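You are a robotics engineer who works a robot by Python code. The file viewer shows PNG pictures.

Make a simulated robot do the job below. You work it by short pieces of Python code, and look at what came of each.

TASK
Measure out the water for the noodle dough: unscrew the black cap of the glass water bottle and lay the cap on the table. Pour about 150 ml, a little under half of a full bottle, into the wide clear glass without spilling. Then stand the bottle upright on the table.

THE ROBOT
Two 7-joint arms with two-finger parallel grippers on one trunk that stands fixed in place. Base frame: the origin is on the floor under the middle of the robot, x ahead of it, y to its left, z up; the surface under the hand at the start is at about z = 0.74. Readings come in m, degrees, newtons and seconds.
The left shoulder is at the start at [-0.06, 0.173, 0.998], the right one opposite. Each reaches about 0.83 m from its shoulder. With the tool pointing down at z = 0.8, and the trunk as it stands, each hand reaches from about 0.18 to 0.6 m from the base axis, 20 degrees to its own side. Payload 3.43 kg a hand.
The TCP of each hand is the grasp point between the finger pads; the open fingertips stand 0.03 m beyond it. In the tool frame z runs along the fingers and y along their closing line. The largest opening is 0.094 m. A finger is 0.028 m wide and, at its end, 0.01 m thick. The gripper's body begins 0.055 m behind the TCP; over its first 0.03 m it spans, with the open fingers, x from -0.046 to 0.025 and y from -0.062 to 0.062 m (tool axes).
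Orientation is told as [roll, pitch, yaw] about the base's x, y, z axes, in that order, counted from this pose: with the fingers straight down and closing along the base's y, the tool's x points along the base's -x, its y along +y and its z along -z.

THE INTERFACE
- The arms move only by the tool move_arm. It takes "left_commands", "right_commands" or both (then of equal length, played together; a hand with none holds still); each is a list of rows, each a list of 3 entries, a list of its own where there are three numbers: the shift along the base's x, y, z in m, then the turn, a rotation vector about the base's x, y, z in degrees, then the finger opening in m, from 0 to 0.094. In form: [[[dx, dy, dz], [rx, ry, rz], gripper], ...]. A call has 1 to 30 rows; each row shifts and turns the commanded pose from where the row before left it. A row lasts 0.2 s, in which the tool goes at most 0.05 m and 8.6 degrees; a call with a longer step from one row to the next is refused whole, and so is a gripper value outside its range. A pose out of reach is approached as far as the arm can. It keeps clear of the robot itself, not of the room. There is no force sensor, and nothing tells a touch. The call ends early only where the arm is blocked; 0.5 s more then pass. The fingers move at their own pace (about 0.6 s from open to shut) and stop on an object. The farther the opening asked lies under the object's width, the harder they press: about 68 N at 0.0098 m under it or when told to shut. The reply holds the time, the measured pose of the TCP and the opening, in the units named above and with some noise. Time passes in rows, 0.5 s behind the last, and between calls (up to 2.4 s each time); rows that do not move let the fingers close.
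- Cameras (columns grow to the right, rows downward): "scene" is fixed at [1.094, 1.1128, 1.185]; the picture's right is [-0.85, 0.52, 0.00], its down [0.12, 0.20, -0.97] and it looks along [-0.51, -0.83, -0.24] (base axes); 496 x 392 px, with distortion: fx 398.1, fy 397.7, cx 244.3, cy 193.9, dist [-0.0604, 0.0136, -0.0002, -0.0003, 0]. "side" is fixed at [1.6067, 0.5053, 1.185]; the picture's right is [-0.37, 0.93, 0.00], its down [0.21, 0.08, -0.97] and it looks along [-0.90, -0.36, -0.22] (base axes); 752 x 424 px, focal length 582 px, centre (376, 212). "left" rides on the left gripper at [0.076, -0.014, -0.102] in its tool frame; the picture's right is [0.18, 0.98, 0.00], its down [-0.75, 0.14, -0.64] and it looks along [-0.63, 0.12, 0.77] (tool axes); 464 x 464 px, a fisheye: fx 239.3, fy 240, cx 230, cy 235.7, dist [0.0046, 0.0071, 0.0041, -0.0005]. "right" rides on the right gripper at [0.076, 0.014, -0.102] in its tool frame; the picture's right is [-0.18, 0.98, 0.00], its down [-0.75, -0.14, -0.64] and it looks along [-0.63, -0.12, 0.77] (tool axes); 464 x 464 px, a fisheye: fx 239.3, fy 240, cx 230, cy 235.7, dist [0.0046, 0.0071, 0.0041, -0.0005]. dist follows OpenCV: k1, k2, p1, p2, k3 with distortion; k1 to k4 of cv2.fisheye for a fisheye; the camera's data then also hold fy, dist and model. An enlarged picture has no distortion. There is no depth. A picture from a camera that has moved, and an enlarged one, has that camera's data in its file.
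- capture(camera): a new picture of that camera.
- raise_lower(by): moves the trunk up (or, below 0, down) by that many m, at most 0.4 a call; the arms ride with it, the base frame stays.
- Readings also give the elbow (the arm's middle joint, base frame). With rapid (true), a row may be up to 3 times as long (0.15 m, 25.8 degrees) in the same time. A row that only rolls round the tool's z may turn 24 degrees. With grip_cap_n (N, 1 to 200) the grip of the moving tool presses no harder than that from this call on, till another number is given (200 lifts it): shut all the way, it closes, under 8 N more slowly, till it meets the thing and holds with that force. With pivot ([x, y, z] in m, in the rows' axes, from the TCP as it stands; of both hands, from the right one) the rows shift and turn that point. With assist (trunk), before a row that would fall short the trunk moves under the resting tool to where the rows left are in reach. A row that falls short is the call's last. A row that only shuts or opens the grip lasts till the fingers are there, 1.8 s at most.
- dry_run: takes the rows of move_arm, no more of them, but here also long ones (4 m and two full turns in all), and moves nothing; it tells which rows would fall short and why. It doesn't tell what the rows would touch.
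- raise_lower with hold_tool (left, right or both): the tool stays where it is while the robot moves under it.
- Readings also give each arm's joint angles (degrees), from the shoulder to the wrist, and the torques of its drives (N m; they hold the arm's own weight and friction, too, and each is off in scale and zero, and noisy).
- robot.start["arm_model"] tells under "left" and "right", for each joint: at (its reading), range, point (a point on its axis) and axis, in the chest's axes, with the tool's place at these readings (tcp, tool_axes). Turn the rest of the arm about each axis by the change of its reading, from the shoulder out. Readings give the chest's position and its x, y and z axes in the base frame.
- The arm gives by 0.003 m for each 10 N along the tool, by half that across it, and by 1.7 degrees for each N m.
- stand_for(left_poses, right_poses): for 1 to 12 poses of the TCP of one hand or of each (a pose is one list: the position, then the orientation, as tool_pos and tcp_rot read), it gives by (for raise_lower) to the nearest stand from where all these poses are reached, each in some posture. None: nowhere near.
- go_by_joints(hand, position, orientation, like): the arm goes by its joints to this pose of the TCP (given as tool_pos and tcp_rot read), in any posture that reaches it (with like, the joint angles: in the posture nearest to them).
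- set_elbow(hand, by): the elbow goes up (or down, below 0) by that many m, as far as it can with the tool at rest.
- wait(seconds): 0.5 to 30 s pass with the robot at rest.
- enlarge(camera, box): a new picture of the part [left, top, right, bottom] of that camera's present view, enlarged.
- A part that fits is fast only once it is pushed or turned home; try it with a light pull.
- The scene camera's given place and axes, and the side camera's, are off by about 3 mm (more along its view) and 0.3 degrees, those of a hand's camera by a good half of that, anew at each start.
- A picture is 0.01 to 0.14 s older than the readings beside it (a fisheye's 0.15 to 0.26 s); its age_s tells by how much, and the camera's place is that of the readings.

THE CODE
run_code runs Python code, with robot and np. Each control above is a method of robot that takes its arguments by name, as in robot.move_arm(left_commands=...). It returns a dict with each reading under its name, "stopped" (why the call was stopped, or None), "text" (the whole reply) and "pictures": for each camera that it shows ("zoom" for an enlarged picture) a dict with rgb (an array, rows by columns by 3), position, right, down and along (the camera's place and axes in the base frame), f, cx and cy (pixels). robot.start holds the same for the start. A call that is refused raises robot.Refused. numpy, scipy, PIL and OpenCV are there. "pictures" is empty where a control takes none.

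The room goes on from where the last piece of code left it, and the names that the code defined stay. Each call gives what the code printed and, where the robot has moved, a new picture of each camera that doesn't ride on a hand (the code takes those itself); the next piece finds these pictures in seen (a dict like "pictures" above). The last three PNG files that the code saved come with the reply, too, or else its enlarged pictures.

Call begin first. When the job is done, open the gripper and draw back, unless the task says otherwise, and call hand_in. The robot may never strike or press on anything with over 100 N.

Request:
begin()

```text
The code runs in /workdir/runs/start0.
t: 0.0
left_tool_pos: [0.3281, 0.1536, 1.1738]
left_tcp_rot: [0.0, 0.0, 0.0]
left_grip_width: 0.0939
left_joint angles: [-26.9, 8.3, -0.1, 71.7, -22.0, 100.6, 21.4]
left_joint torques: [-3.42, -7.96, 2.91, -5.52, 0.05, 0.01, -0.01]
left_elbow: [0.0559, 0.2479, 1.2912]
right_tool_pos: [0.3473, -0.106, 1.1494]
right_tcp_rot: [0.0, 0.1, 0.0]
right_grip_width: 0.0937
right_joint angles: [-31.2, 13.9, -1.2, 71.5, -21.4, 96.7, 26.3]
right_joint torques: [-1.97, -6.42, 2.0, -7.29, 0.06, 0.04, -0.01]
right_elbow: [0.0805, -0.2237, 1.2856]
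trunk travel left (down, up): [-0.275, 0.06]
chest position: [-0.0886, -0.0001, 1.0023]
chest axes: [[0.9891, 0.0004, -0.1472], [-0.0004, 1.0, 0.0], [0.1472, 0.0001, 0.9891]]
at 0 s; pictures: scene, side
```

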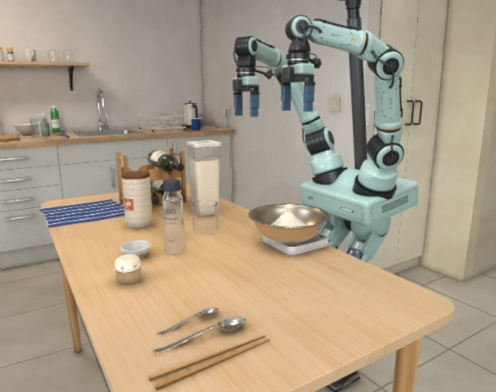

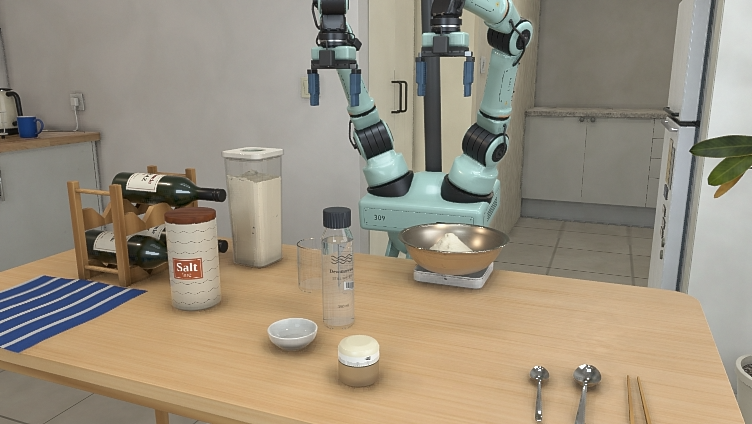

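```python
import numpy as np, cv2
from PIL import Image
print(robot.start.keys())
print(robot.start['arm_model'])
for k,v in robot.start['pictures'].items():
    print(k,{a:b for a,b in v.items() if a!='rgb'})
def sv(p,name,scale=1):
    im=Image.fromarray(p['rgb'] if isinstance(p,dict) else p)
    if scale!=1: im=im.resize((int(im.width*scale),int(im.height*scale)),Image.LANCZOS)
    im.save(name)
z1=robot.enlarge(camera='side',box=[270,190,400,340])['pictures']['zoom']
print({a:b for a,b in z1.items() if a!='rgb'}, z1['rgb'].shape)
z2=robot.enlarge(camera='scene',box=[140,165,240,265])['pictures']['zoom']
L=robot.capture(camera='left')['pictures']['left']
R=robot.capture(camera='right')['pictures']['right']
print({a:b for a,b in L.items() if a!='rgb'})
sv(z1,'z1.png');sv(z2,'z2.png');sv(np.hstack([L['rgb'],R['rgb']]),'lr.png',1.6)
```

```text
dict_keys(['stopped', 'text', 't', 'left_tool_pos', 'left_tcp_rot', 'left_grip_width', 'left_joint angles', 'left_joint torques', 'left_elbow', 'right_tool_pos', 'right_tcp_rot', 'right_grip_width', 'right_joint angles', 'right_joint torques', 'right_elbow', 'trunk travel left (down, up)', 'chest position', 'chest axes', 'pictures', 'arm_model'])
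{'left': {'at': [-26.93, 8.25, -0.05, 71.7, -22.04, 100.59, 21.4], 'range': [[-129.0, 129.0], [-84.0, 118.0], [-147.0, 147.0], [2.0, 147.0], [-164.0, 164.0], [-115.0, 115.0], [-172.0, 172.0]], 'point': [[0.03, 0.1192, -0.1485], [0.03, 0.1734, 0.0], [0.0424, 0.2004, 0.0921], [0.1026, 0.2465, 0.3076], [0.1807, 0.227, 0.3696], [0.3584, 0.1545, 0.4336], [0.3687, 0.1545, 0.3644]], 'axis': [[0.0, 0.3429, 0.9394], [0.4529, 0.8375, -0.3057], [-0.1279, -0.2783, -0.9519], [0.4521, 0.8379, -0.3057], [-0.8783, 0.3584, -0.3166], [0.3606, 0.9312, 0.0536], [-0.1473, 0.0001, 0.9891]], 'slides': [False, False, False, False, False, False, False], 'tcp': [0.3886, 0.1544, 0.2309], 'tool_axes': [[-0.9891, -0.0003, -0.1473], [-0.0003, 1.0, -0.0002], [0.1473, -0.0001, -0.9891]]}, 'right': {'at': [-31.15, 13.93, -1.18, 71.46, -21.42, 96.7, 26.34], 'range': [[-129.0, 129.0], [-84.0, 118.0], [-147.0, 147.0], [2.0, 147.0], [-164.0, 164.0], [-115.0, 115.0], [-172.0, 172.0]], 'point': [[0.03, -0.1192, -0.1485], [0.03, -0.1734, 0.0], [0.0499, -0.1943, 0.0923], [0.1263, -0.224, 0.3056], [0.2059, -0.1953, 0.3619], [0.3805, -0.1061, 0.4118], [0.3908, -0.106, 0.3426]], 'axis': [[0.0, 0.3429, -0.9394], [-0.5173, 0.8039, 0.2935], [0.206, -0.2159, 0.9545], [-0.5001, 0.8151, 0.2923], [0.863, 0.441, 0.2467], [-0.4392, 0.896, -0.0653], [0.1475, 0.0002, -0.9891]], 'slides': [False, False, False, False, False, False, False], 'tcp': [0.4107, -0.106, 0.2091], 'tool_axes': [[-0.9891, -0.0003, -0.1475], [-0.0004, 1.0, 0.0001], [0.1475, 0.0002, -0.9891]]}}
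scene {'position': array([1.094 , 1.1128, 1.185 ]), 'right': array([-0.8538,  0.5205,  0.    ]), 'down': array([ 0.1237,  0.2029, -0.9714]), 'along': array([-0.5056, -0.8294, -0.2376]), 'f': 398.1, 'cx': 244.3, 'cy': 193.9, 'fy': 397.7, 'dist': array([-0.0604,  0.0136, -0.0002, -0.0003,  0.    ]), 'model': 'radial', 'age_s': 0.029}
right {'position': array([ 0.2709, -0.0911,  1.2513]), 'right': array([ 1.835e-01,  9.830e-01, -7.000e-04]), 'down': array([ 0.7526, -0.14  ,  0.6434]), 'along': array([ 0.6324, -0.1186, -0.7655]), 'f': 239.3, 'cx': 230.0, 'cy': 235.7, 'fy': 240.0, 'dist': array([ 0.0046,  0.0071,  0.0041, -0.0005]), 'model': 'fisheye', 'age_s': 0.226}
left {'position': array([0.2549, 0.1407, 1.2758]), 'right': array([-1.844e-01,  9.829e-01,  7.000e-04]), 'down': array([0.754 , 0.141 , 0.6416]), 'along': array([ 0.6304,  0.1189, -0.767 ]), 'f': 239.3, 'cx': 230.0, 'cy': 235.7, 'fy': 240.0, 'dist': array([ 0.0046,  0.0071,  0.0041, -0.0005]), 'model': 'fisheye', 'age_s': 0.228}
side {'position': array([1.6067, 0.5053, 1.185 ]), 'right': array([-0.3732,  0.9277,  0.    ]), 'down': array([ 0.2083,  0.0838, -0.9745]), 'along': array([-0.904 , -0.3637, -0.2245]), 'f': 582.5, 'cx': 376.0, 'cy': 212.0, 'age_s': 0.019}
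{'position': array([1.6067, 0.5053, 1.185 ]), 'right': array([-0.3732,  0.9277,  0.    ]), 'down': array([ 0.2083,  0.0838, -0.9745]), 'along': array([-0.904 , -0.3637, -0.2245]), 'f': 1646.4, 'cx': 491.9, 'cy': 62.2, 'age_s': 0.019} (424, 752, 3)
{'position': array([0.2549, 0.1407, 1.2758]), 'right': array([-1.844e-01,  9.829e-01,  7.000e-04]), 'down': array([0.754 , 0.141 , 0.6416]), 'along': array([ 0.6304,  0.1189, -0.767 ]), 'f': 239.3, 'cx': 230.0, 'cy': 235.7, 'fy': 240.0, 'dist': array([ 0.0046,  0.0071,  0.0041, -0.0005]), 'model': 'fisheye', 'age_s': 0.228}
at 0 s; pictures: z1.png, z2.png, lr.png
```

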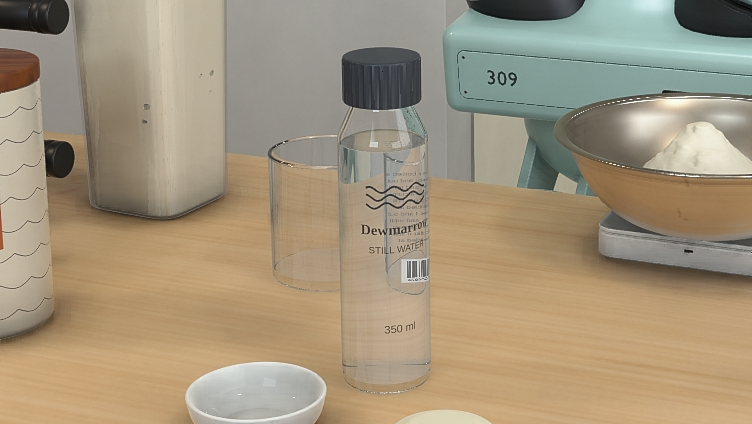

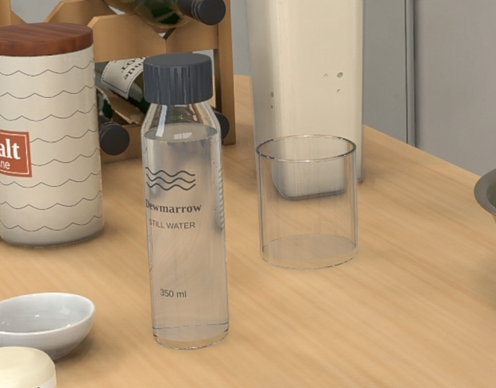

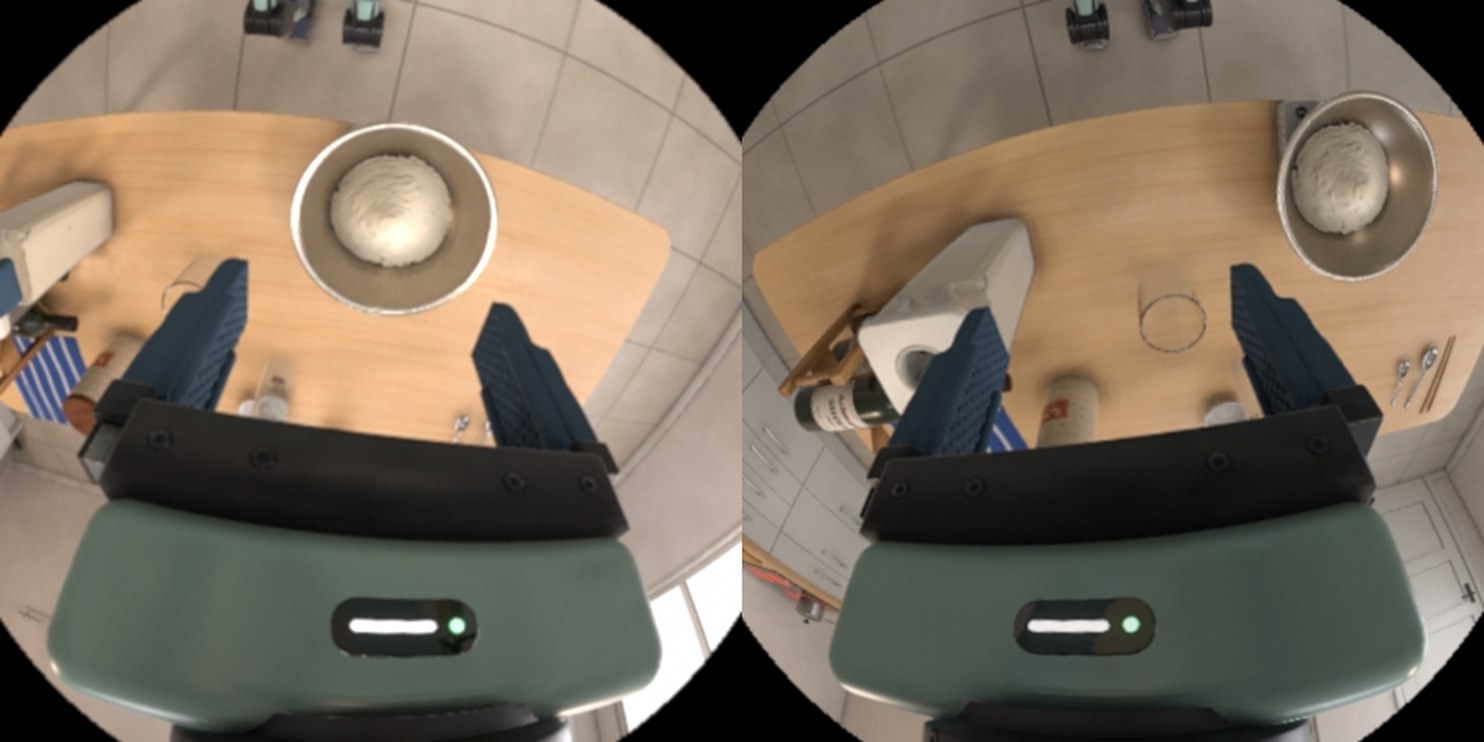

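```python
from scipy.spatial.transform import Rotation as Rot
def ray(p,u,v):
    fx=p['f'];fy=p.get('fy',fx)
    m=p.get('model')
    K=np.array([[fx,0,p['cx']],[0,fy,p['cy']],[0,0,1.]])
    pt=np.array([[[u,v]]],float)
    if m=='fisheye': x,y=cv2.fisheye.undistortPoints(pt,K,np.array(p['dist'],float))[0,0]
    elif m=='radial': x,y=cv2.undistortPoints(pt,K,np.array(p['dist'],float))[0,0]
    else: x,y=(u-p['cx'])/fx,(v-p['cy'])/fy
    d=x*np.array(p['right'])+y*np.array(p['down'])+np.array(p['along'])
    return np.array(p['position'],float),d/np.linalg.norm(d)
def proj(p,P):
    P=np.atleast_2d(np.array(P,float))-np.array(p['position'])
    c=np.stack([P@np.array(p['right']),P@np.array(p['down']),P@np.array(p['along'])],1)
    fx=p['f'];fy=p.get('fy',fx);m=p.get('model')
    if m=='fisheye':
        r=np.hypot(c[:,0],c[:,1]);th=np.arctan2(r,c[:,2]);k=p['dist']
        td=th*(1+k[0]*th**2+k[1]*th**4+k[2]*th**6+k[3]*th**8)
        x=c[:,0]/np.maximum(r,1e-9)*td;y=c[:,1]/np.maximum(r,1e-9)*td
    else:
        x=c[:,0]/c[:,2];y=c[:,1]/c[:,2]
        if m=='radial':
            k1,k2,p1,p2,k3=p['dist'];r2=x*x+y*y;g=1+k1*r2+k2*r2**2+k3*r2**3
            x,y=x*g+2*p1*x*y+p2*(r2+2*x*x),y*g+p1*(r2+2*y*y)+2*p2*x*y
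    return np.stack([x*fx+p['cx'],y*fy+p['cy']],1)
def onz(p,u,v,z):
    o,d=ray(p,u,v);return o+d*(z-o[2])/d[2]
def tri(*obs):
    A=np.zeros((3,3));b=np.zeros(3);rs=[]
    for p,u,v in obs:
        o,d=ray(p,u,v);M=np.eye(3)-np.outer(d,d);A+=M;b+=M@o;rs.append((o,d))
    X=np.linalg.solve(A,b)
    return X,[float(np.linalg.norm(np.cross(X-o,d))) for o,d in rs]
np.set_printoptions(precision=4,suppress=True)
print('cap top',tri((z1,381.5,56),(z2,178,61)))
print('bottle base',tri((z1,387,378),(z2,190.5,335)))
print('glass rim',tri((z1,317,152),(z2,306,148)))
zs=robot.enlarge(camera='side',box=[285,200,375,335])['pictures']['zoom']
zc=robot.enlarge(camera='scene',box=[152,172,228,260])['pictures']['zoom']
sv(zs,'a.png',2);sv(zc,'b.png',2)
```

```text
cap top (array([0.6954, 0.0639, 0.955 ]), [0.0012423461355521087, 0.001242346135551907])
bottle base (array([0.6954, 0.0642, 0.739 ]), [0.00013098368947906267, 0.00013098368947918093])
glass rim (array([ 0.5282, -0.0733,  0.8332]), [0.0006853376600948345, 0.0006853376600948932])
at 0 s; pictures: a.png, b.png
```

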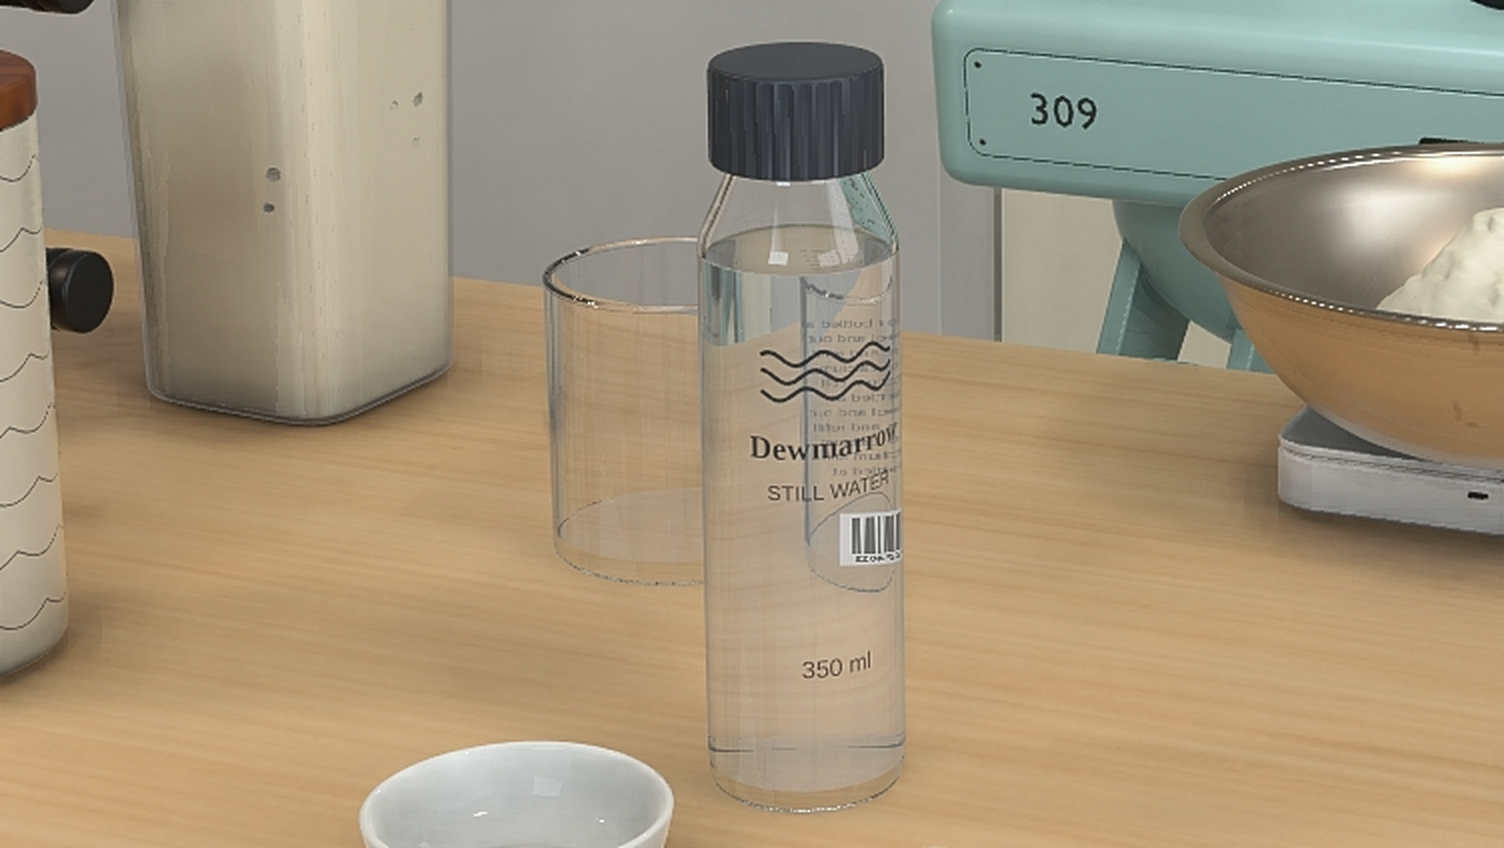

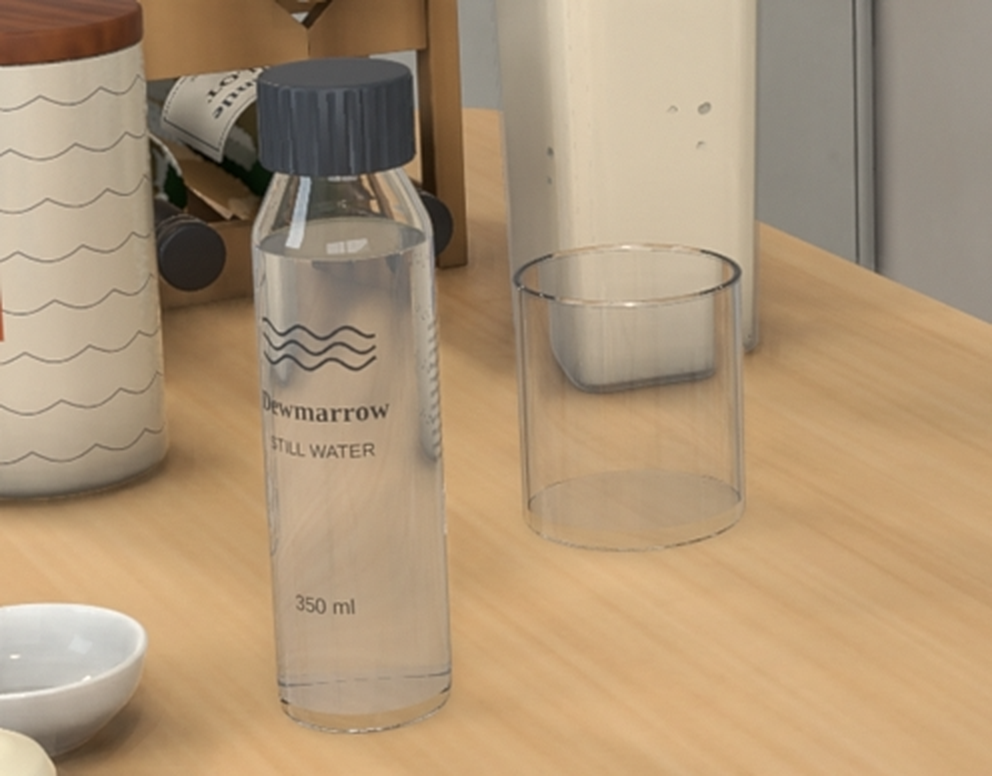

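```python
def circ(c,r,z,n=90):
    a=np.linspace(0,2*np.pi,n);return np.stack([c[0]+r*np.cos(a),c[1]+r*np.sin(a),np.full(n,z)],1)
def overlay(p,curves,name=None,s=2,crop=None):
    im=cv2.resize(p['rgb'],None,fx=s,fy=s,interpolation=cv2.INTER_CUBIC)
    for C in curves:
        uv=(proj(p,C)+0.5)*s-0.5
        for q in uv:
            if np.all(np.abs(q)<1e4): cv2.circle(im,(int(round(q[0]*8)),int(round(q[1]*8))),5,(255,0,0),-1,cv2.LINE_AA,3)
    if crop: im=im[int(crop[1]*s):int(crop[3]*s),int(crop[0]*s):int(crop[2]*s)]
    if name: Image.fromarray(im).save(name)
    return im
def h(x): return (x+0.5)/2-0.5
print('cap top',tri((zs,h(796),h(62)),(zc,h(335),h(74))))
print('base',tri((zs,h(806),h(766)),(zc,h(365),h(698))))
print('water',tri((zs,h(799),h(249)),(zc,h(342),h(238))))
print('glass rim',tri((zs,h(662),h(274)),(zc,h(627),h(275))))
def wid(p,u1,u2,v,X):
    o,d1=ray(p,u1,v);o,d2=ray(p,u2,v);return np.linalg.norm(X-o)*np.arccos(d1@d2)
B=np.array([0.6954,0.064,0.85]);G=np.array([0.528,-0.0735,0.833])
print('cap dia',wid(zs,h(708),h(884),h(100),np.r_[B[:2],.945]),wid(zc,h(258),h(414),h(120),np.r_[B[:2],.945]))
print('body dia',wid(zs,h(703),h(903),h(500),np.r_[B[:2],.83]),wid(zc,h(265),h(443),h(450),np.r_[B[:2],.84]))
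print('glass dia',wid(zc,h(513),h(742),h(275),G))
cs=[circ(B,.0235,.955),circ(B,.0235,.927),circ(B,.028,.74),circ(B,.028,.903),circ(G,.04,.833),circ(G,.04,.74)]
overlay(zs,cs,'a.png');overlay(zc,cs,'b.png')
sd=robot.start['pictures']['side'];sc=robot.start['pictures']['scene']
print('salt top',tri((sd,190.5,214),(sc,135,174)))
print('small bowl',tri((sd,292.5,328),(sc,135.5,246)))
print('small jar top',tri((sd,358.5,345),(sc,127.5,260)))
print('flour top',tri((sd,252,152),(sc,204,143)))
print('bowl rim',tri((sd,454.5,236),(sc,288,215)), wid(sd,399,510,236,np.array([.4,.18,.83])))
```

```text
cap top (array([0.696 , 0.0641, 0.9556]), [0.000814871344262494, 0.0008148713442625267])
base (array([0.6947, 0.0633, 0.7407]), [0.0012356525470263887, 0.0012356525470264296])
water (array([0.6961, 0.0642, 0.9009]), [0.0006789766449526133, 0.0006789766449522368])
glass rim (array([ 0.5308, -0.0683,  0.8348]), [0.0008424032933449397, 0.0008424032933447512])
cap dia 0.04982065053432709 0.049599902597386385
body dia 0.05800359135108829 0.05786660949816193
glass dia 0.08833983905018954
salt top (array([ 0.7119, -0.2462,  0.9246]), [0.0005290197621513204, 0.0005290197621513268])
small bowl (array([0.8014, 0.0276, 0.7669]), [0.0013600764373257917, 0.001360076437325975])
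small jar top (array([0.8647, 0.1784, 0.7918]), [0.0007167757969561043, 0.0007167757969564266])
flour top (array([ 0.4204, -0.2937,  1.0104]), [0.000550573149515052, 0.000550573149514972])
bowl rim (array([0.3844, 0.2015, 0.8409]), [0.0019696099545982114, 0.0019696099545985397]) 0.24229844689468405
at 0 s; pictures: a.png, b.png
```

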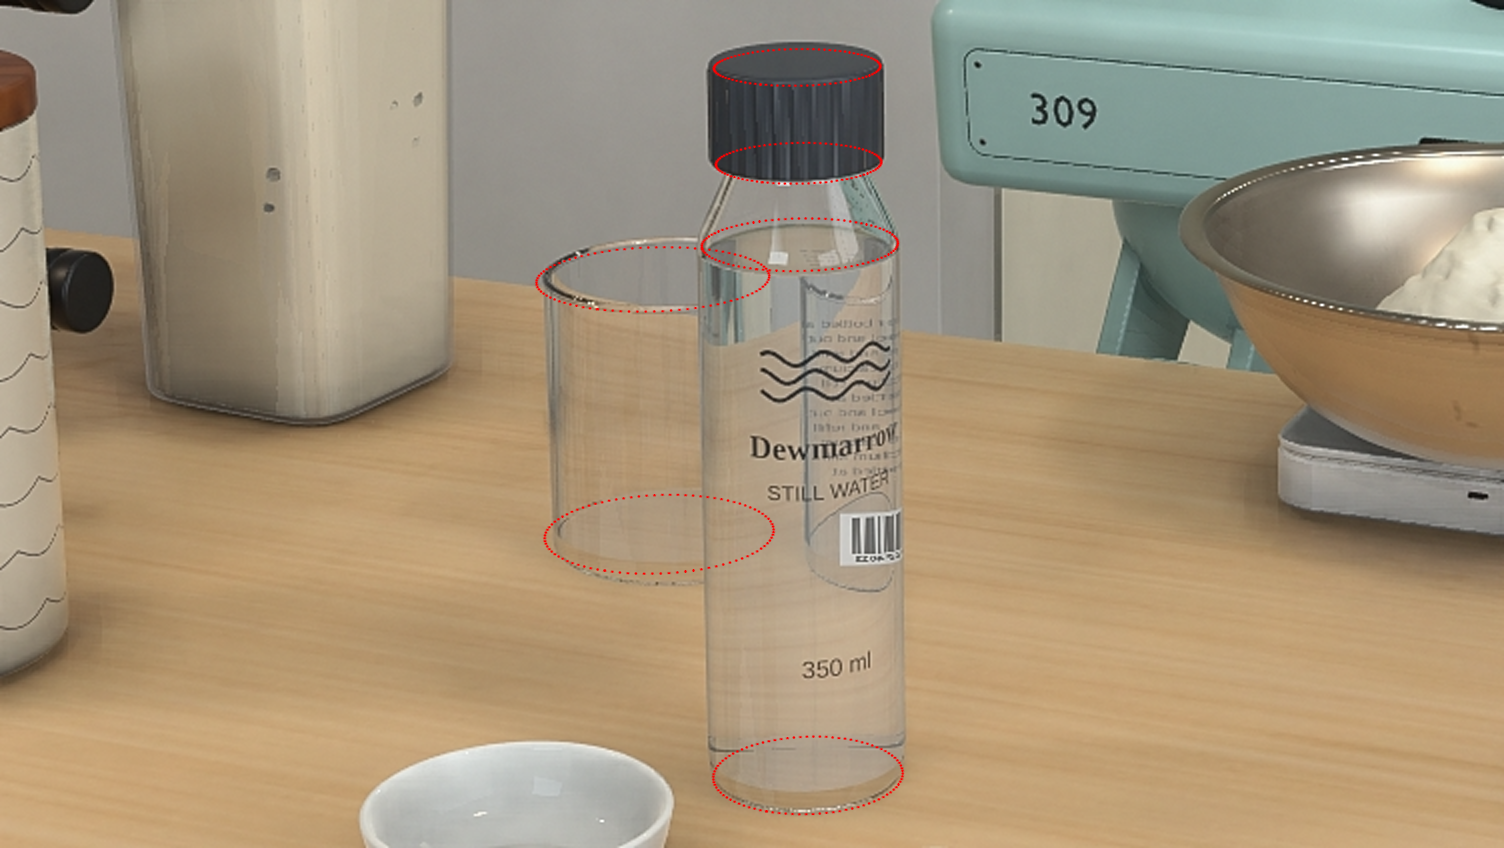

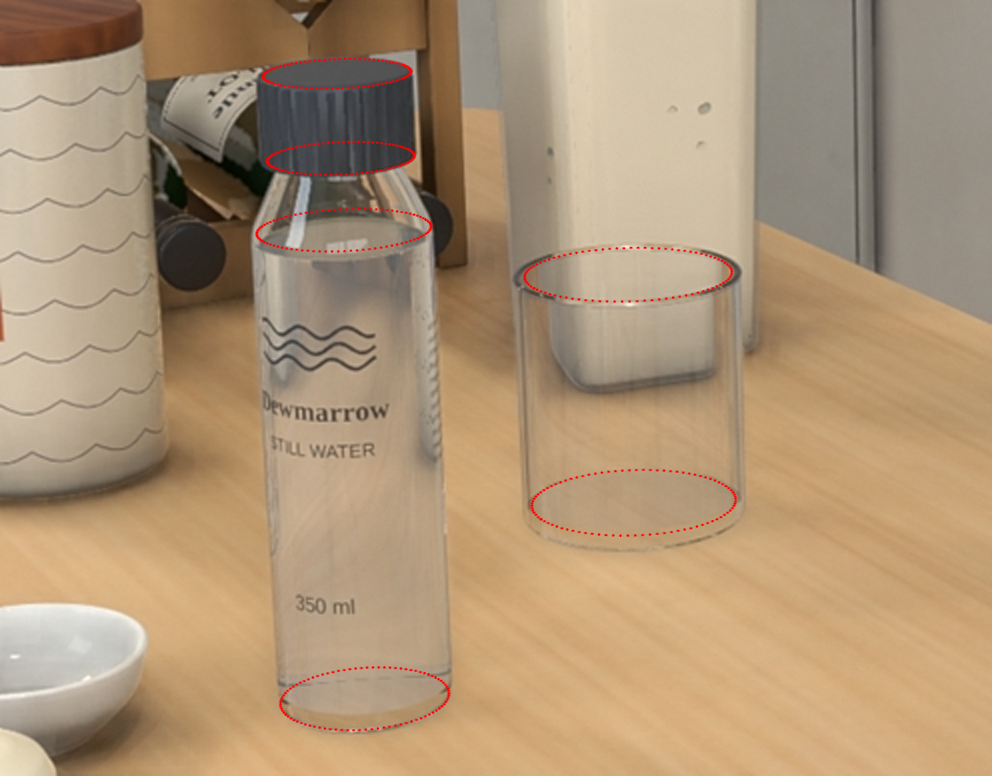

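```python
for x,y in [(0.6955,0.064),(0.65,0.064),(0.6,0.064),(0.55,0.06),(0.5,0.03),(0.45,0.0)]:
    for hand in ['right_poses','left_poses']:
        try:
            r=robot.stand_for(**{hand:[[x,y,0.95,0,0,0]]})
        except Exception as e:
            try: r=robot.stand_for(**{hand:[[[x,y,0.95],[0,0,0]]]})
            except Exception as e2: print(e,e2);continue
        print(x,y,hand,r['text'])
r=robot.dry_run(right_commands=[[[0.348,0.17,-0.15],[0,0,0],0.094]])
print(r['text'])
```

```text
0.6955 0.064 right_poses by: None
0.6955 0.064 left_poses by: None
0.65 0.064 right_poses by: None
0.65 0.064 left_poses by: None
0.6 0.064 right_poses by: None
0.6 0.064 left_poses by: None
0.55 0.06 right_poses by: None
0.55 0.06 left_poses by: None
0.5 0.03 right_poses by: None
0.5 0.03 left_poses by: None
0.45 0.0 right_poses by: 0.0
0.45 0.0 left_poses by: 0.0
right hand would fall short: row 1 (row 1: the arm is stretched; short by 0.267 m and 0.0 degrees; no clear posture reaches the last pose from here; with assist the robot looks for a place from which the rows are in reach)
at 0 s; pictures: scene, side
```

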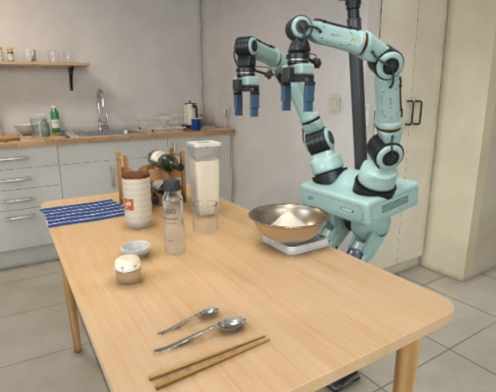

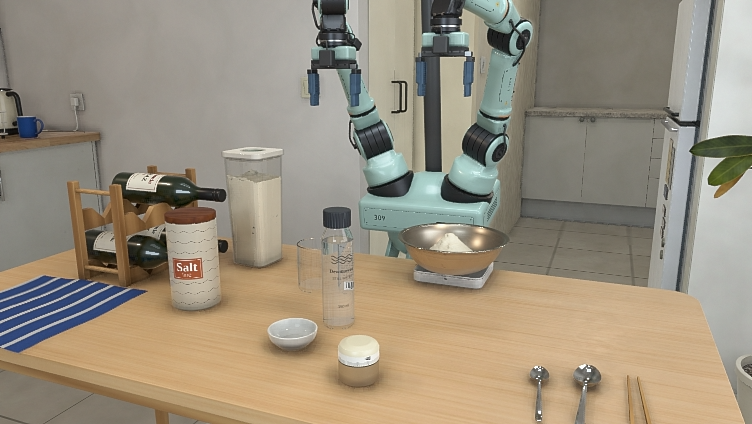

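```python
from scipy.optimize import least_squares
AM=robot.start['arm_model']
R0=np.diag([-1.,1,-1])
def rpy2R(rpy): return Rot.from_euler('xyz',rpy,degrees=True).as_matrix()@R0
def R2rpy(Rm): return Rot.from_matrix(Rm@R0.T).as_euler('xyz',degrees=True)
state=dict(robot.start)
def chest(st=None):
    st=st or state
    A=np.array(st['chest axes']).T
    U,_,Vt=np.linalg.svd(A)
    return np.array(st['chest position']),U@Vt
def rodr(a,t):
    K=np.array([[0,-a[2],a[1]],[a[2],0,-a[0]],[-a[1],a[0],0]])
    return np.eye(3)+np.sin(t)*K+(1-np.cos(t))*K@K
_M={}
for hd in AM:
    m=AM[hd];U,_,Vt=np.linalg.svd(np.array(m['tool_axes']).T)
    _M[hd]=(np.array(m['at']),np.array(m['point']),np.array([np.array(a)/np.linalg.norm(a) for a in m['axis']]),np.array(m['tcp']),U@Vt,np.array(m['range']))
def fk(hand,q,ch=None,pts=False):
    at,pt,ax,tcp,TA,rg=_M[hand]
    cp,cR=ch or chest()
    Rm=cR.copy();t=cp.copy();P=[]
    for i in range(7):
        P.append(Rm@pt[i]+t)
        Ri=rodr(ax[i],np.radians(q[i]-at[i]))
        t=t+Rm@(pt[i]-Ri@pt[i]);Rm=Rm@Ri
    if pts: return Rm@tcp+t,Rm@TA,np.array(P)
    return Rm@tcp+t,Rm@TA
def ik(hand,p,Rm,q0,ch=None,w=1e-4):
    rg=_M[hand][5];ch=ch or chest()
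    q0=np.clip(np.array(q0,float),rg[:,0]+2.01,rg[:,1]-2.01)
    def f(q):
        a,b=fk(hand,q,ch)
        return np.r_[(a-p),0.2*Rot.from_matrix(b@Rm.T).as_rotvec(),w*np.radians(q-q0)*10]
    s=least_squares(f,q0,bounds=(rg[:,0]+2,rg[:,1]-2))
    return s.x,np.linalg.norm(s.fun[:6])
print(fk('left',state['left_joint angles'],pts=True))
def side(yaw,pitch,roll=0):
    # approach direction: yaw about z, pitch below horizontal; roll 0 = camera underneath, 180 = camera on top
    return Rot.from_euler('z',yaw,degrees=True).as_matrix()@Rot.from_euler('y',-(90-pitch),degrees=True).as_matrix()@R0@Rot.from_euler('z',roll,degrees=True).as_matrix()
B=np.array([0.6955,0.064])
for hand in ['left','right']:
  for yaw in ([0,-10,-20,-35] if hand=='left' else [10,20,35]):
    for pitch in [0,15,25]:
        Rm=side(yaw,pitch)
        q,e=ik(hand,np.r_[B,0.85],Rm,state[hand+'_joint angles'])
        r=robot.stand_for(**{hand+'_poses':[list(np.r_[B,0.85,R2rpy(Rm)])]})
        print(hand,yaw,pitch,q.round(0),round(e,4),r['text'])
```

```text
(array([0.3298, 0.1546, 1.173 ]), array([[-1.    , -0.0016, -0.0015],
       [-0.0016,  1.    , -0.0001],
       [ 0.0015, -0.0001, -1.    ]]), array([[-0.0808,  0.1191,  0.851 ],
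       [-0.059 ,  0.1733,  0.9979],
       [-0.0331,  0.2003,  1.0871],
       [ 0.0583,  0.2464,  1.2914],
       [ 0.1448,  0.227 ,  1.3411],
       [ 0.3301,  0.1547,  1.378 ],
       [ 0.33  ,  0.1547,  1.308 ]]))
solution.py:74: UserWarning: Gimbal lock detected. Setting third angle to zero since it is not possible to uniquely determine all angles.
left 0 0 [-17.  74. -20.  57.  15. -46. -13.] 0.0 by: 0.0
left 0 15 [-28.  73. -40.  59.  22. -24.  -1.] 0.0 by: 0.0
left 0 25 [  -1.   67.   24.   55. -134.   29.   99.] 0.0001 by: 0.0
left -10 0 [ -9.  71.  -9.  58.  -8. -44.  -7.] 0.0 by: 0.0
left -10 15 [  21.   86.   76.   59. -162.   29.   67.] 0.0079 by: 0.0
left -10 25 [-18.  65. -24.  56. -12. -11.  11.] 0.0 by: 0.0
left -20 0 [  0.  71.   4.  55. -33. -40.   1.] 0.0 by: 0.0
left -20 15 [ -2.  65.   2.  57. -33. -22.   4.] 0.0 by: 0.0
left -20 25 [ -2.  64.   8.  54. -39.  -5.   6.] 0.0 by: 0.0
left -35 0 [  4.  75.   3.  41. -68. -42.  33.] 0.0 by: None
left -35 15 [ -1.  69.  -4.  45. -83. -30.  52.] 0.0 by: None
left -35 25 [ 14.  75.  52.  41. -27.  18. -50.] 0.0 by: None
right 10 0 [-22.  84. -17.  40.  15. -37. -17.] 0.0 by: None
right 10 15 [-34.  84. -51.  43.  24. -14.   9.] 0.0 by: None
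right 10 25 [-32.  82. -46.  37. -15.   2.  41.] 0.0 by: None
right 20 0 [-16.  81.  -8.  42. -12. -35.  -4.] 0.0 by: None
right 20 15 [-22.  76. -19.  45. -10. -17.   6.] 0.0 by: None
right 20 25 [-21.  75. -14.  39. -28.  -1.  19.] 0.0 by: None
right 35 0 [ -9.  84.  -1.  31. -55. -33.  28.] 0.0 by: None
right 35 15 [-12.  78.  -5.  35. -77. -20.  52.] 0.0001 by: None
right 35 25 [ -4.  81.  39.  27. -26.  16. -40.] 0.0 by: None
at 0 s; pictures: scene, side
```

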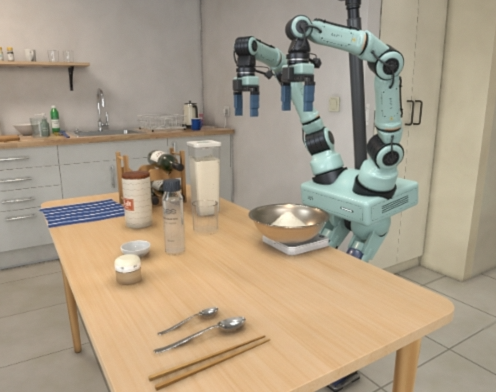

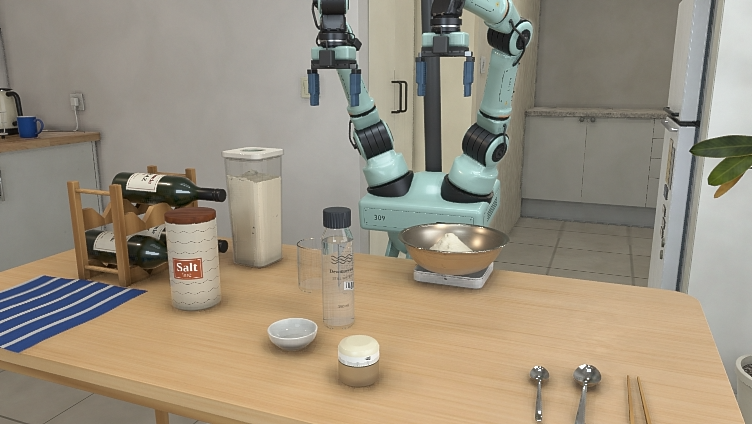

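```python
a=robot.enlarge(camera='side',box=[290,0,540,141])['pictures']['zoom']
b=robot.enlarge(camera='scene',box=[215,10,365,128])['pictures']['zoom']
def toolbox(p,Rm,x0,x1,y0,y1,z0,z1):
    pts=[]
    for t in np.linspace(0,1,14):
        for (y,z) in [(y0,z0),(y0,z1),(y1,z0),(y1,z1)]: pts.append([x0+(x1-x0)*t,y,z])
        for (x,z) in [(x0,z0),(x0,z1),(x1,z0),(x1,z1)]: pts.append([x,y0+(y1-y0)*t,z])
        for (x,y) in [(x0,y0),(x0,y1),(x1,y0),(x1,y1)]: pts.append([x,y,z0+(z1-z0)*t])
    return np.array(p)+np.array(pts)@Rm.T
cs=[]
for hd in ['left','right']:
    p=np.array(state[hd+'_tool_pos']);Rm=rpy2R(state[hd+'_tcp_rot'])
    cs+= [toolbox(p,Rm,-.046,.025,-.062,.062,-.085,-.055), toolbox(p,Rm,.075,.077,-.015,-.013,-.103,-.101),toolbox(p,Rm,-.001,.001,-.001,.001,-.001,.001)]
overlay(a,cs,'a.png');overlay(b,cs,'b.png',s=2.5)
c=robot.enlarge(camera='scene',box=[180,170,340,290])['pictures']['zoom']
overlay(c,[circ([.3844,.2015],.121,.841),circ([.535,-.063],.044,.836),circ([.535,-.063],.044,.74)],'c.png',s=2.5)
```

```text
at 0 s; pictures: a.png, b.png, c.png
```

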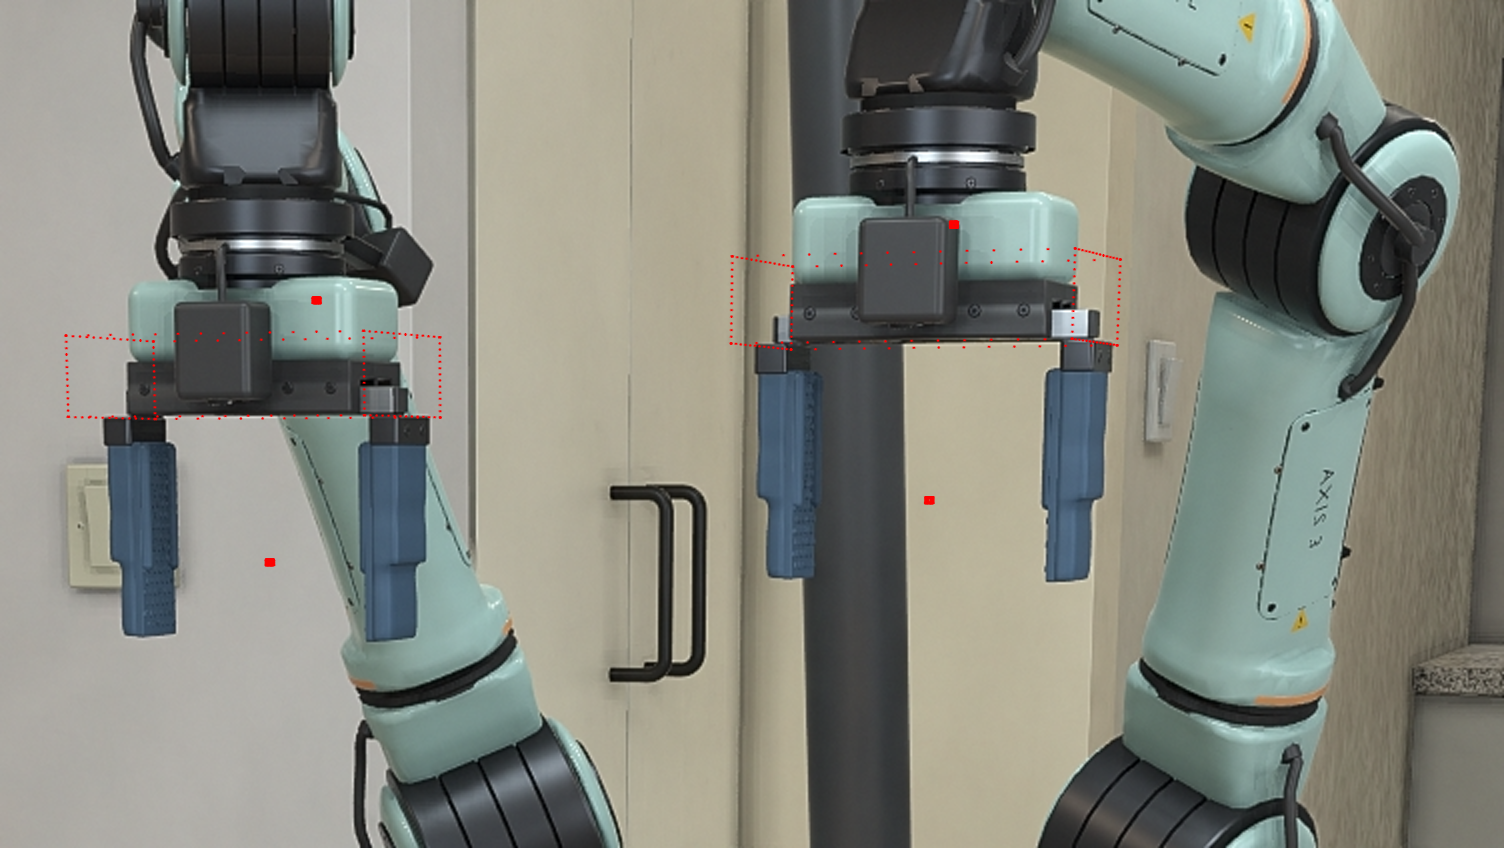

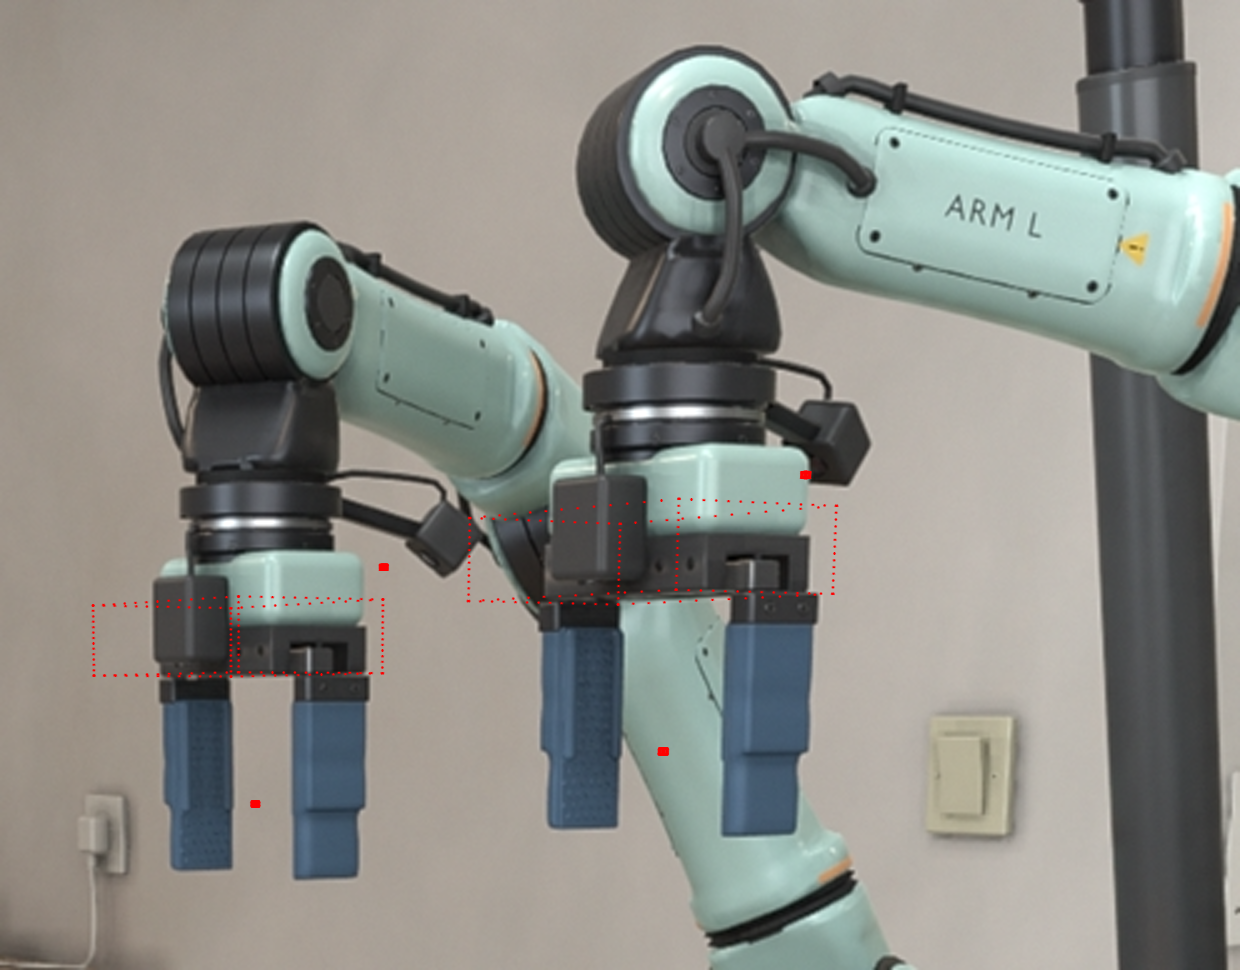

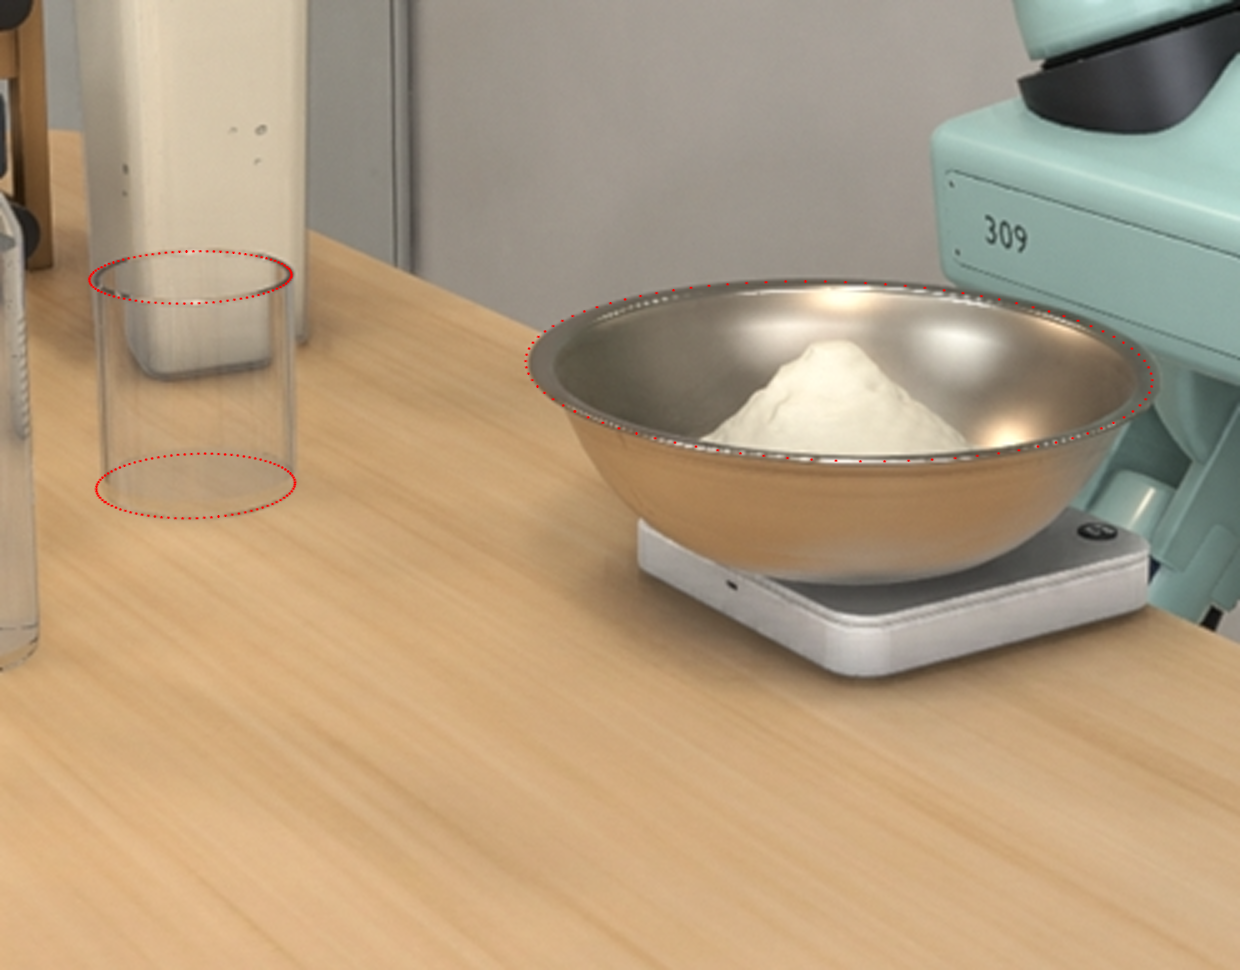

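```python
from scipy.spatial.transform import Slerp
import warnings; warnings.filterwarnings('ignore')
G=np.array([0.533,-0.065])
OBS={'bowl':([.3844,.2015],.123,.843),'glass':(G,.046,.838),'flour':([.42,-.294],.08,1.015),'salt':([.712,-.246],.06,.93),'dish':([.80,.028],.047,.77),'jar':([.865,.178],.036,.80),'bottle':(B,.029,.956)}
def spheres(hand,p,Rm,w,P=None,extra=None):
    S=[]
    for s in (-1,1):
        for z in (0.022,0.008,-0.006,-0.02,-0.035,-0.048):
            for x in (-.007,.007): S.append(('finger',[x,s*(w/2+.007),z],.009))
    for y in (-.04,-.02,0,.02,.04):
        for z in (-.072,-.09): S.append(('body',[0,y,z],.024))
    for z in (-.072,-.088): S.append(('block',[-.032,0,z],.018))
    S.append(('cam',[.088,-.016 if hand=='left' else .016,-.115],.024))
    for z in (-.125,-.15,-.175): S.append(('wrist',[0,0,z],.04))
    S.append(('j6',[0,0,-.205],.055))
    if extra: S+=extra
    out=[(n,p+Rm@np.array(c),r) for n,c,r in S]
    if P is not None:
        for t in np.linspace(0.15,1,7): out.append(('fore',P[5]*(1-t)+P[3]*t,.05))
    return out
def clear(S,skip=()):
    res={}
    for n,c,r in S:
        d=c[2]-r-0.74
        if 'table' not in res or d<res['table'][0]: res['table']=(round(d,3),n)
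        for k,(oc,orr,oz) in OBS.items():
            if k in skip: continue
            dr=np.hypot(*(c[:2]-np.array(oc)))-orr;dz=c[2]-oz
            d=(np.hypot(max(dr,0),max(dz,0)) if max(dr,dz)>0 else max(dr,dz))-r
            if k not in res or d<res[k][0]: res[k]=(round(d,3),n)
    return res
cmd={hd:[np.array(state[hd+'_tool_pos']),rpy2R(state[hd+'_tcp_rot']),0.094] for hd in ('left','right')}
def interp(p0,Ra,p1,Rb,v=0.025,wv=5,n=None,ease=True):
    ang=np.degrees(Rot.from_matrix(Rb@Ra.T).magnitude());d=np.linalg.norm(p1-p0)
    n=n or max(1,int(np.ceil(max(d/v,ang/wv)*(1.5 if ease else 1))))
    rv=Rot.from_matrix(Rb@Ra.T).as_rotvec()
    t=np.arange(1,n+1)/n
    if ease: t=t*t*(3-2*t)
    return [(p0+(p1-p0)*s,Rot.from_rotvec(rv*s).as_matrix()@Ra) for s in t]
def rows_of(hand,poses,g):
    p,Rm=cmd[hand][:2];rows=[]
    for p1,R1 in poses:
        rows.append([[float(x) for x in p1-p],[float(x) for x in Rot.from_matrix(R1@Rm.T).as_rotvec(degrees=True)],float(g)]);p,Rm=p1,R1
    return rows
def report(hand):
    p=np.array(state[hand+'_tool_pos']);Rm=rpy2R(state[hand+'_tcp_rot'])
    print(hand,'t',state['t'],'pos',p,'err mm',((p-cmd[hand][0])*1000).round(1),'rot err',Rot.from_matrix(Rm@cmd[hand][1].T).as_rotvec(degrees=True).round(2),'w',state[hand+'_grip_width'],'\n  q',state[hand+'_joint angles'],'tau',state[hand+'_joint torques'],'elbow',state[hand+'_elbow'])
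def upd(r):
    state.update({k:v for k,v in r.items() if k!='pictures'});return r
def play(hand,poses,g=None,quiet=False,**kw):
    g=cmd[hand][2] if g is None else g
    for i in range(0,len(poses),30):
        ch=poses[i:i+30]
        r=upd(robot.move_arm(**{hand+'_commands':rows_of(hand,ch,g)},**kw))
        cmd[hand]=[ch[-1][0].copy(),ch[-1][1].copy(),g]
        if r['stopped']:
            print('STOPPED',r['stopped']);report(hand);print(r['text'])
            cmd[hand]=[np.array(state[hand+'_tool_pos']),rpy2R(state[hand+'_tcp_rot']),g]
            raise RuntimeError('stopped')
    if not quiet: report(hand)
    return r
def path(hand,way,**kw):
    p,Rm=cmd[hand][:2];out=[]
    for p1,R1 in way:
        p1=p if p1 is None else np.array(p1,float);R1=Rm if R1 is None else R1
        out+=interp(p,Rm,p1,R1,**kw);p,Rm=p1,R1
    return out
def go(hand,p=None,Rm=None,g=None,quiet=False,**kw): return play(hand,path(hand,[(p,Rm)],**kw),g,quiet)
def grip(hand,g,**kw): return play(hand,[(cmd[hand][0],cmd[hand][1])],g,**kw)
def check(hand,poses,w=None,skip=(),extra=None,q=None,verbose=False):
    q=np.array(state[hand+'_joint angles'] if q is None else q,float);best={};w=cmd[hand][2] if w is None else w;me=0;md=0
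    for p,Rm in poses:
        q,e=ik(hand,p,Rm,q);P=fk(hand,q,pts=True)[2];me=max(me,e);md=max(md,np.linalg.norm(P[5]-P[1]))
        if verbose: print(p,q.round(0),round(e,4))
        for k,v in clear(spheres(hand,p,Rm,w,P,extra),skip).items():
            if k not in best or v[0]<best[k][0]: best[k]=v
    print('clear',{k:(float(v[0]),v[1]) for k,v in best.items() if v[0]<0.1},'q_end',q.round(0),'maxerr',round(me,4),'max wrist dist',round(md,3))
    return q
def dry(hand,poses,g=None):
    st=max(1,int(np.ceil(len(poses)/30)));ps=poses[::-1][::st][::-1]
    print(robot.dry_run(**{hand+'_commands':rows_of(hand,ps,cmd[hand][2] if g is None else g)})['text'])
YAW=-10;Rg=side(YAW,20);ah=np.array([np.cos(np.radians(YAW)),np.sin(np.radians(YAW)),0])
Pg=np.r_[B,0.845]-0.006*ah
way=[(Pg-0.10*ah+[0,0,0.2],Rg),(Pg-0.05*ah+[0,0,0.075],Rg),(Pg-0.03*ah+[0,0,.01],Rg),(Pg,Rg)]
ps=path('left',way);print(len(ps));check('left',ps);dry('left',ps)
for u,v in [(310,231),(530,325),(1160,612),(1235,645)]: print('table edge',onz(c,u/2.5,v/2.5,0.74))
```

```text
38
clear {'table': (0.038, 'cam'), 'bowl': (0.024, 'j6'), 'glass': (0.061, 'body'), 'dish': (0.074, 'finger'), 'bottle': (0.016, 'finger')} q_end [  11.   69.   40.   61. -159.   25.  103.] maxerr 0.0 max wrist dist 0.57
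every row is in reach
table edge [ 0.2767 -0.4404  0.74  ]
table edge [ 0.2722 -0.2025  0.74  ]
table edge [0.2771 0.2763 0.74  ]
table edge [0.2767 0.3171 0.74  ]
at 0 s; pictures: scene, side
```

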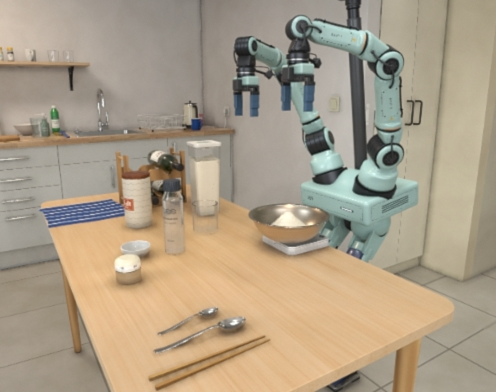

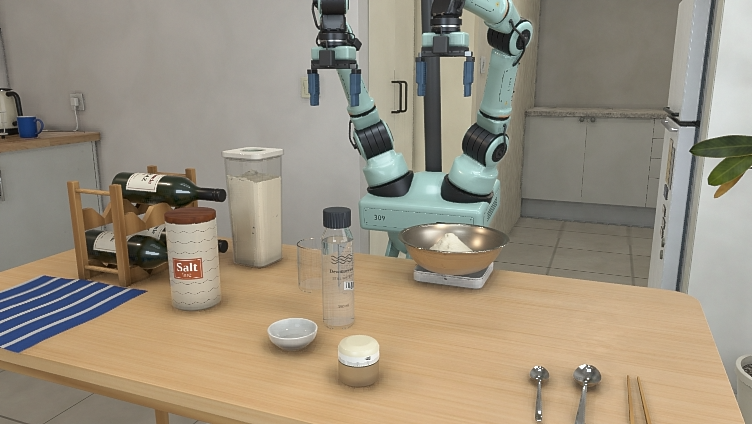

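```python
play('left',path('left',way[:1]))
play('left',path('left',way[1:2],v=0.02))
L=robot.capture(camera='left')['pictures']['left']
cs=[circ(B,.025,.9555),circ(B,.025,.927),circ(B,.029,.74),circ(B,.029,.903),circ(G,.044,.836),circ(G,.044,.74)]
overlay(L,cs,'a.png',s=2.2)
```

```text
left t 5.1 pos [0.5926 0.083  1.0454] err mm [1.5 0.6 0.4] rot err [-0.12  0.12  0.12] w 0.0939 
  q [-13.6, 27.3, 1.8, 92.4, -145.7, 18.3, 127.1] tau [-4.75, -13.69, 3.38, -6.14, -0.37, 0.72, 0.03] elbow [0.1499, 0.2263, 1.2395]
left t 7.6 pos [0.6421 0.0748 0.9198] err mm [ 1.7  1.1 -0.2] rot err [-0.12  0.12  0.12] w 0.0939 
  q [-1.1, 47.2, 13.6, 81.6, -161.9, 25.8, 133.6] tau [-5.99, -16.28, 4.55, -5.85, -0.43, 0.84, 0.02] elbow [0.225, 0.2258, 1.1411]
at 8 s; pictures: scene, side, a.png
```

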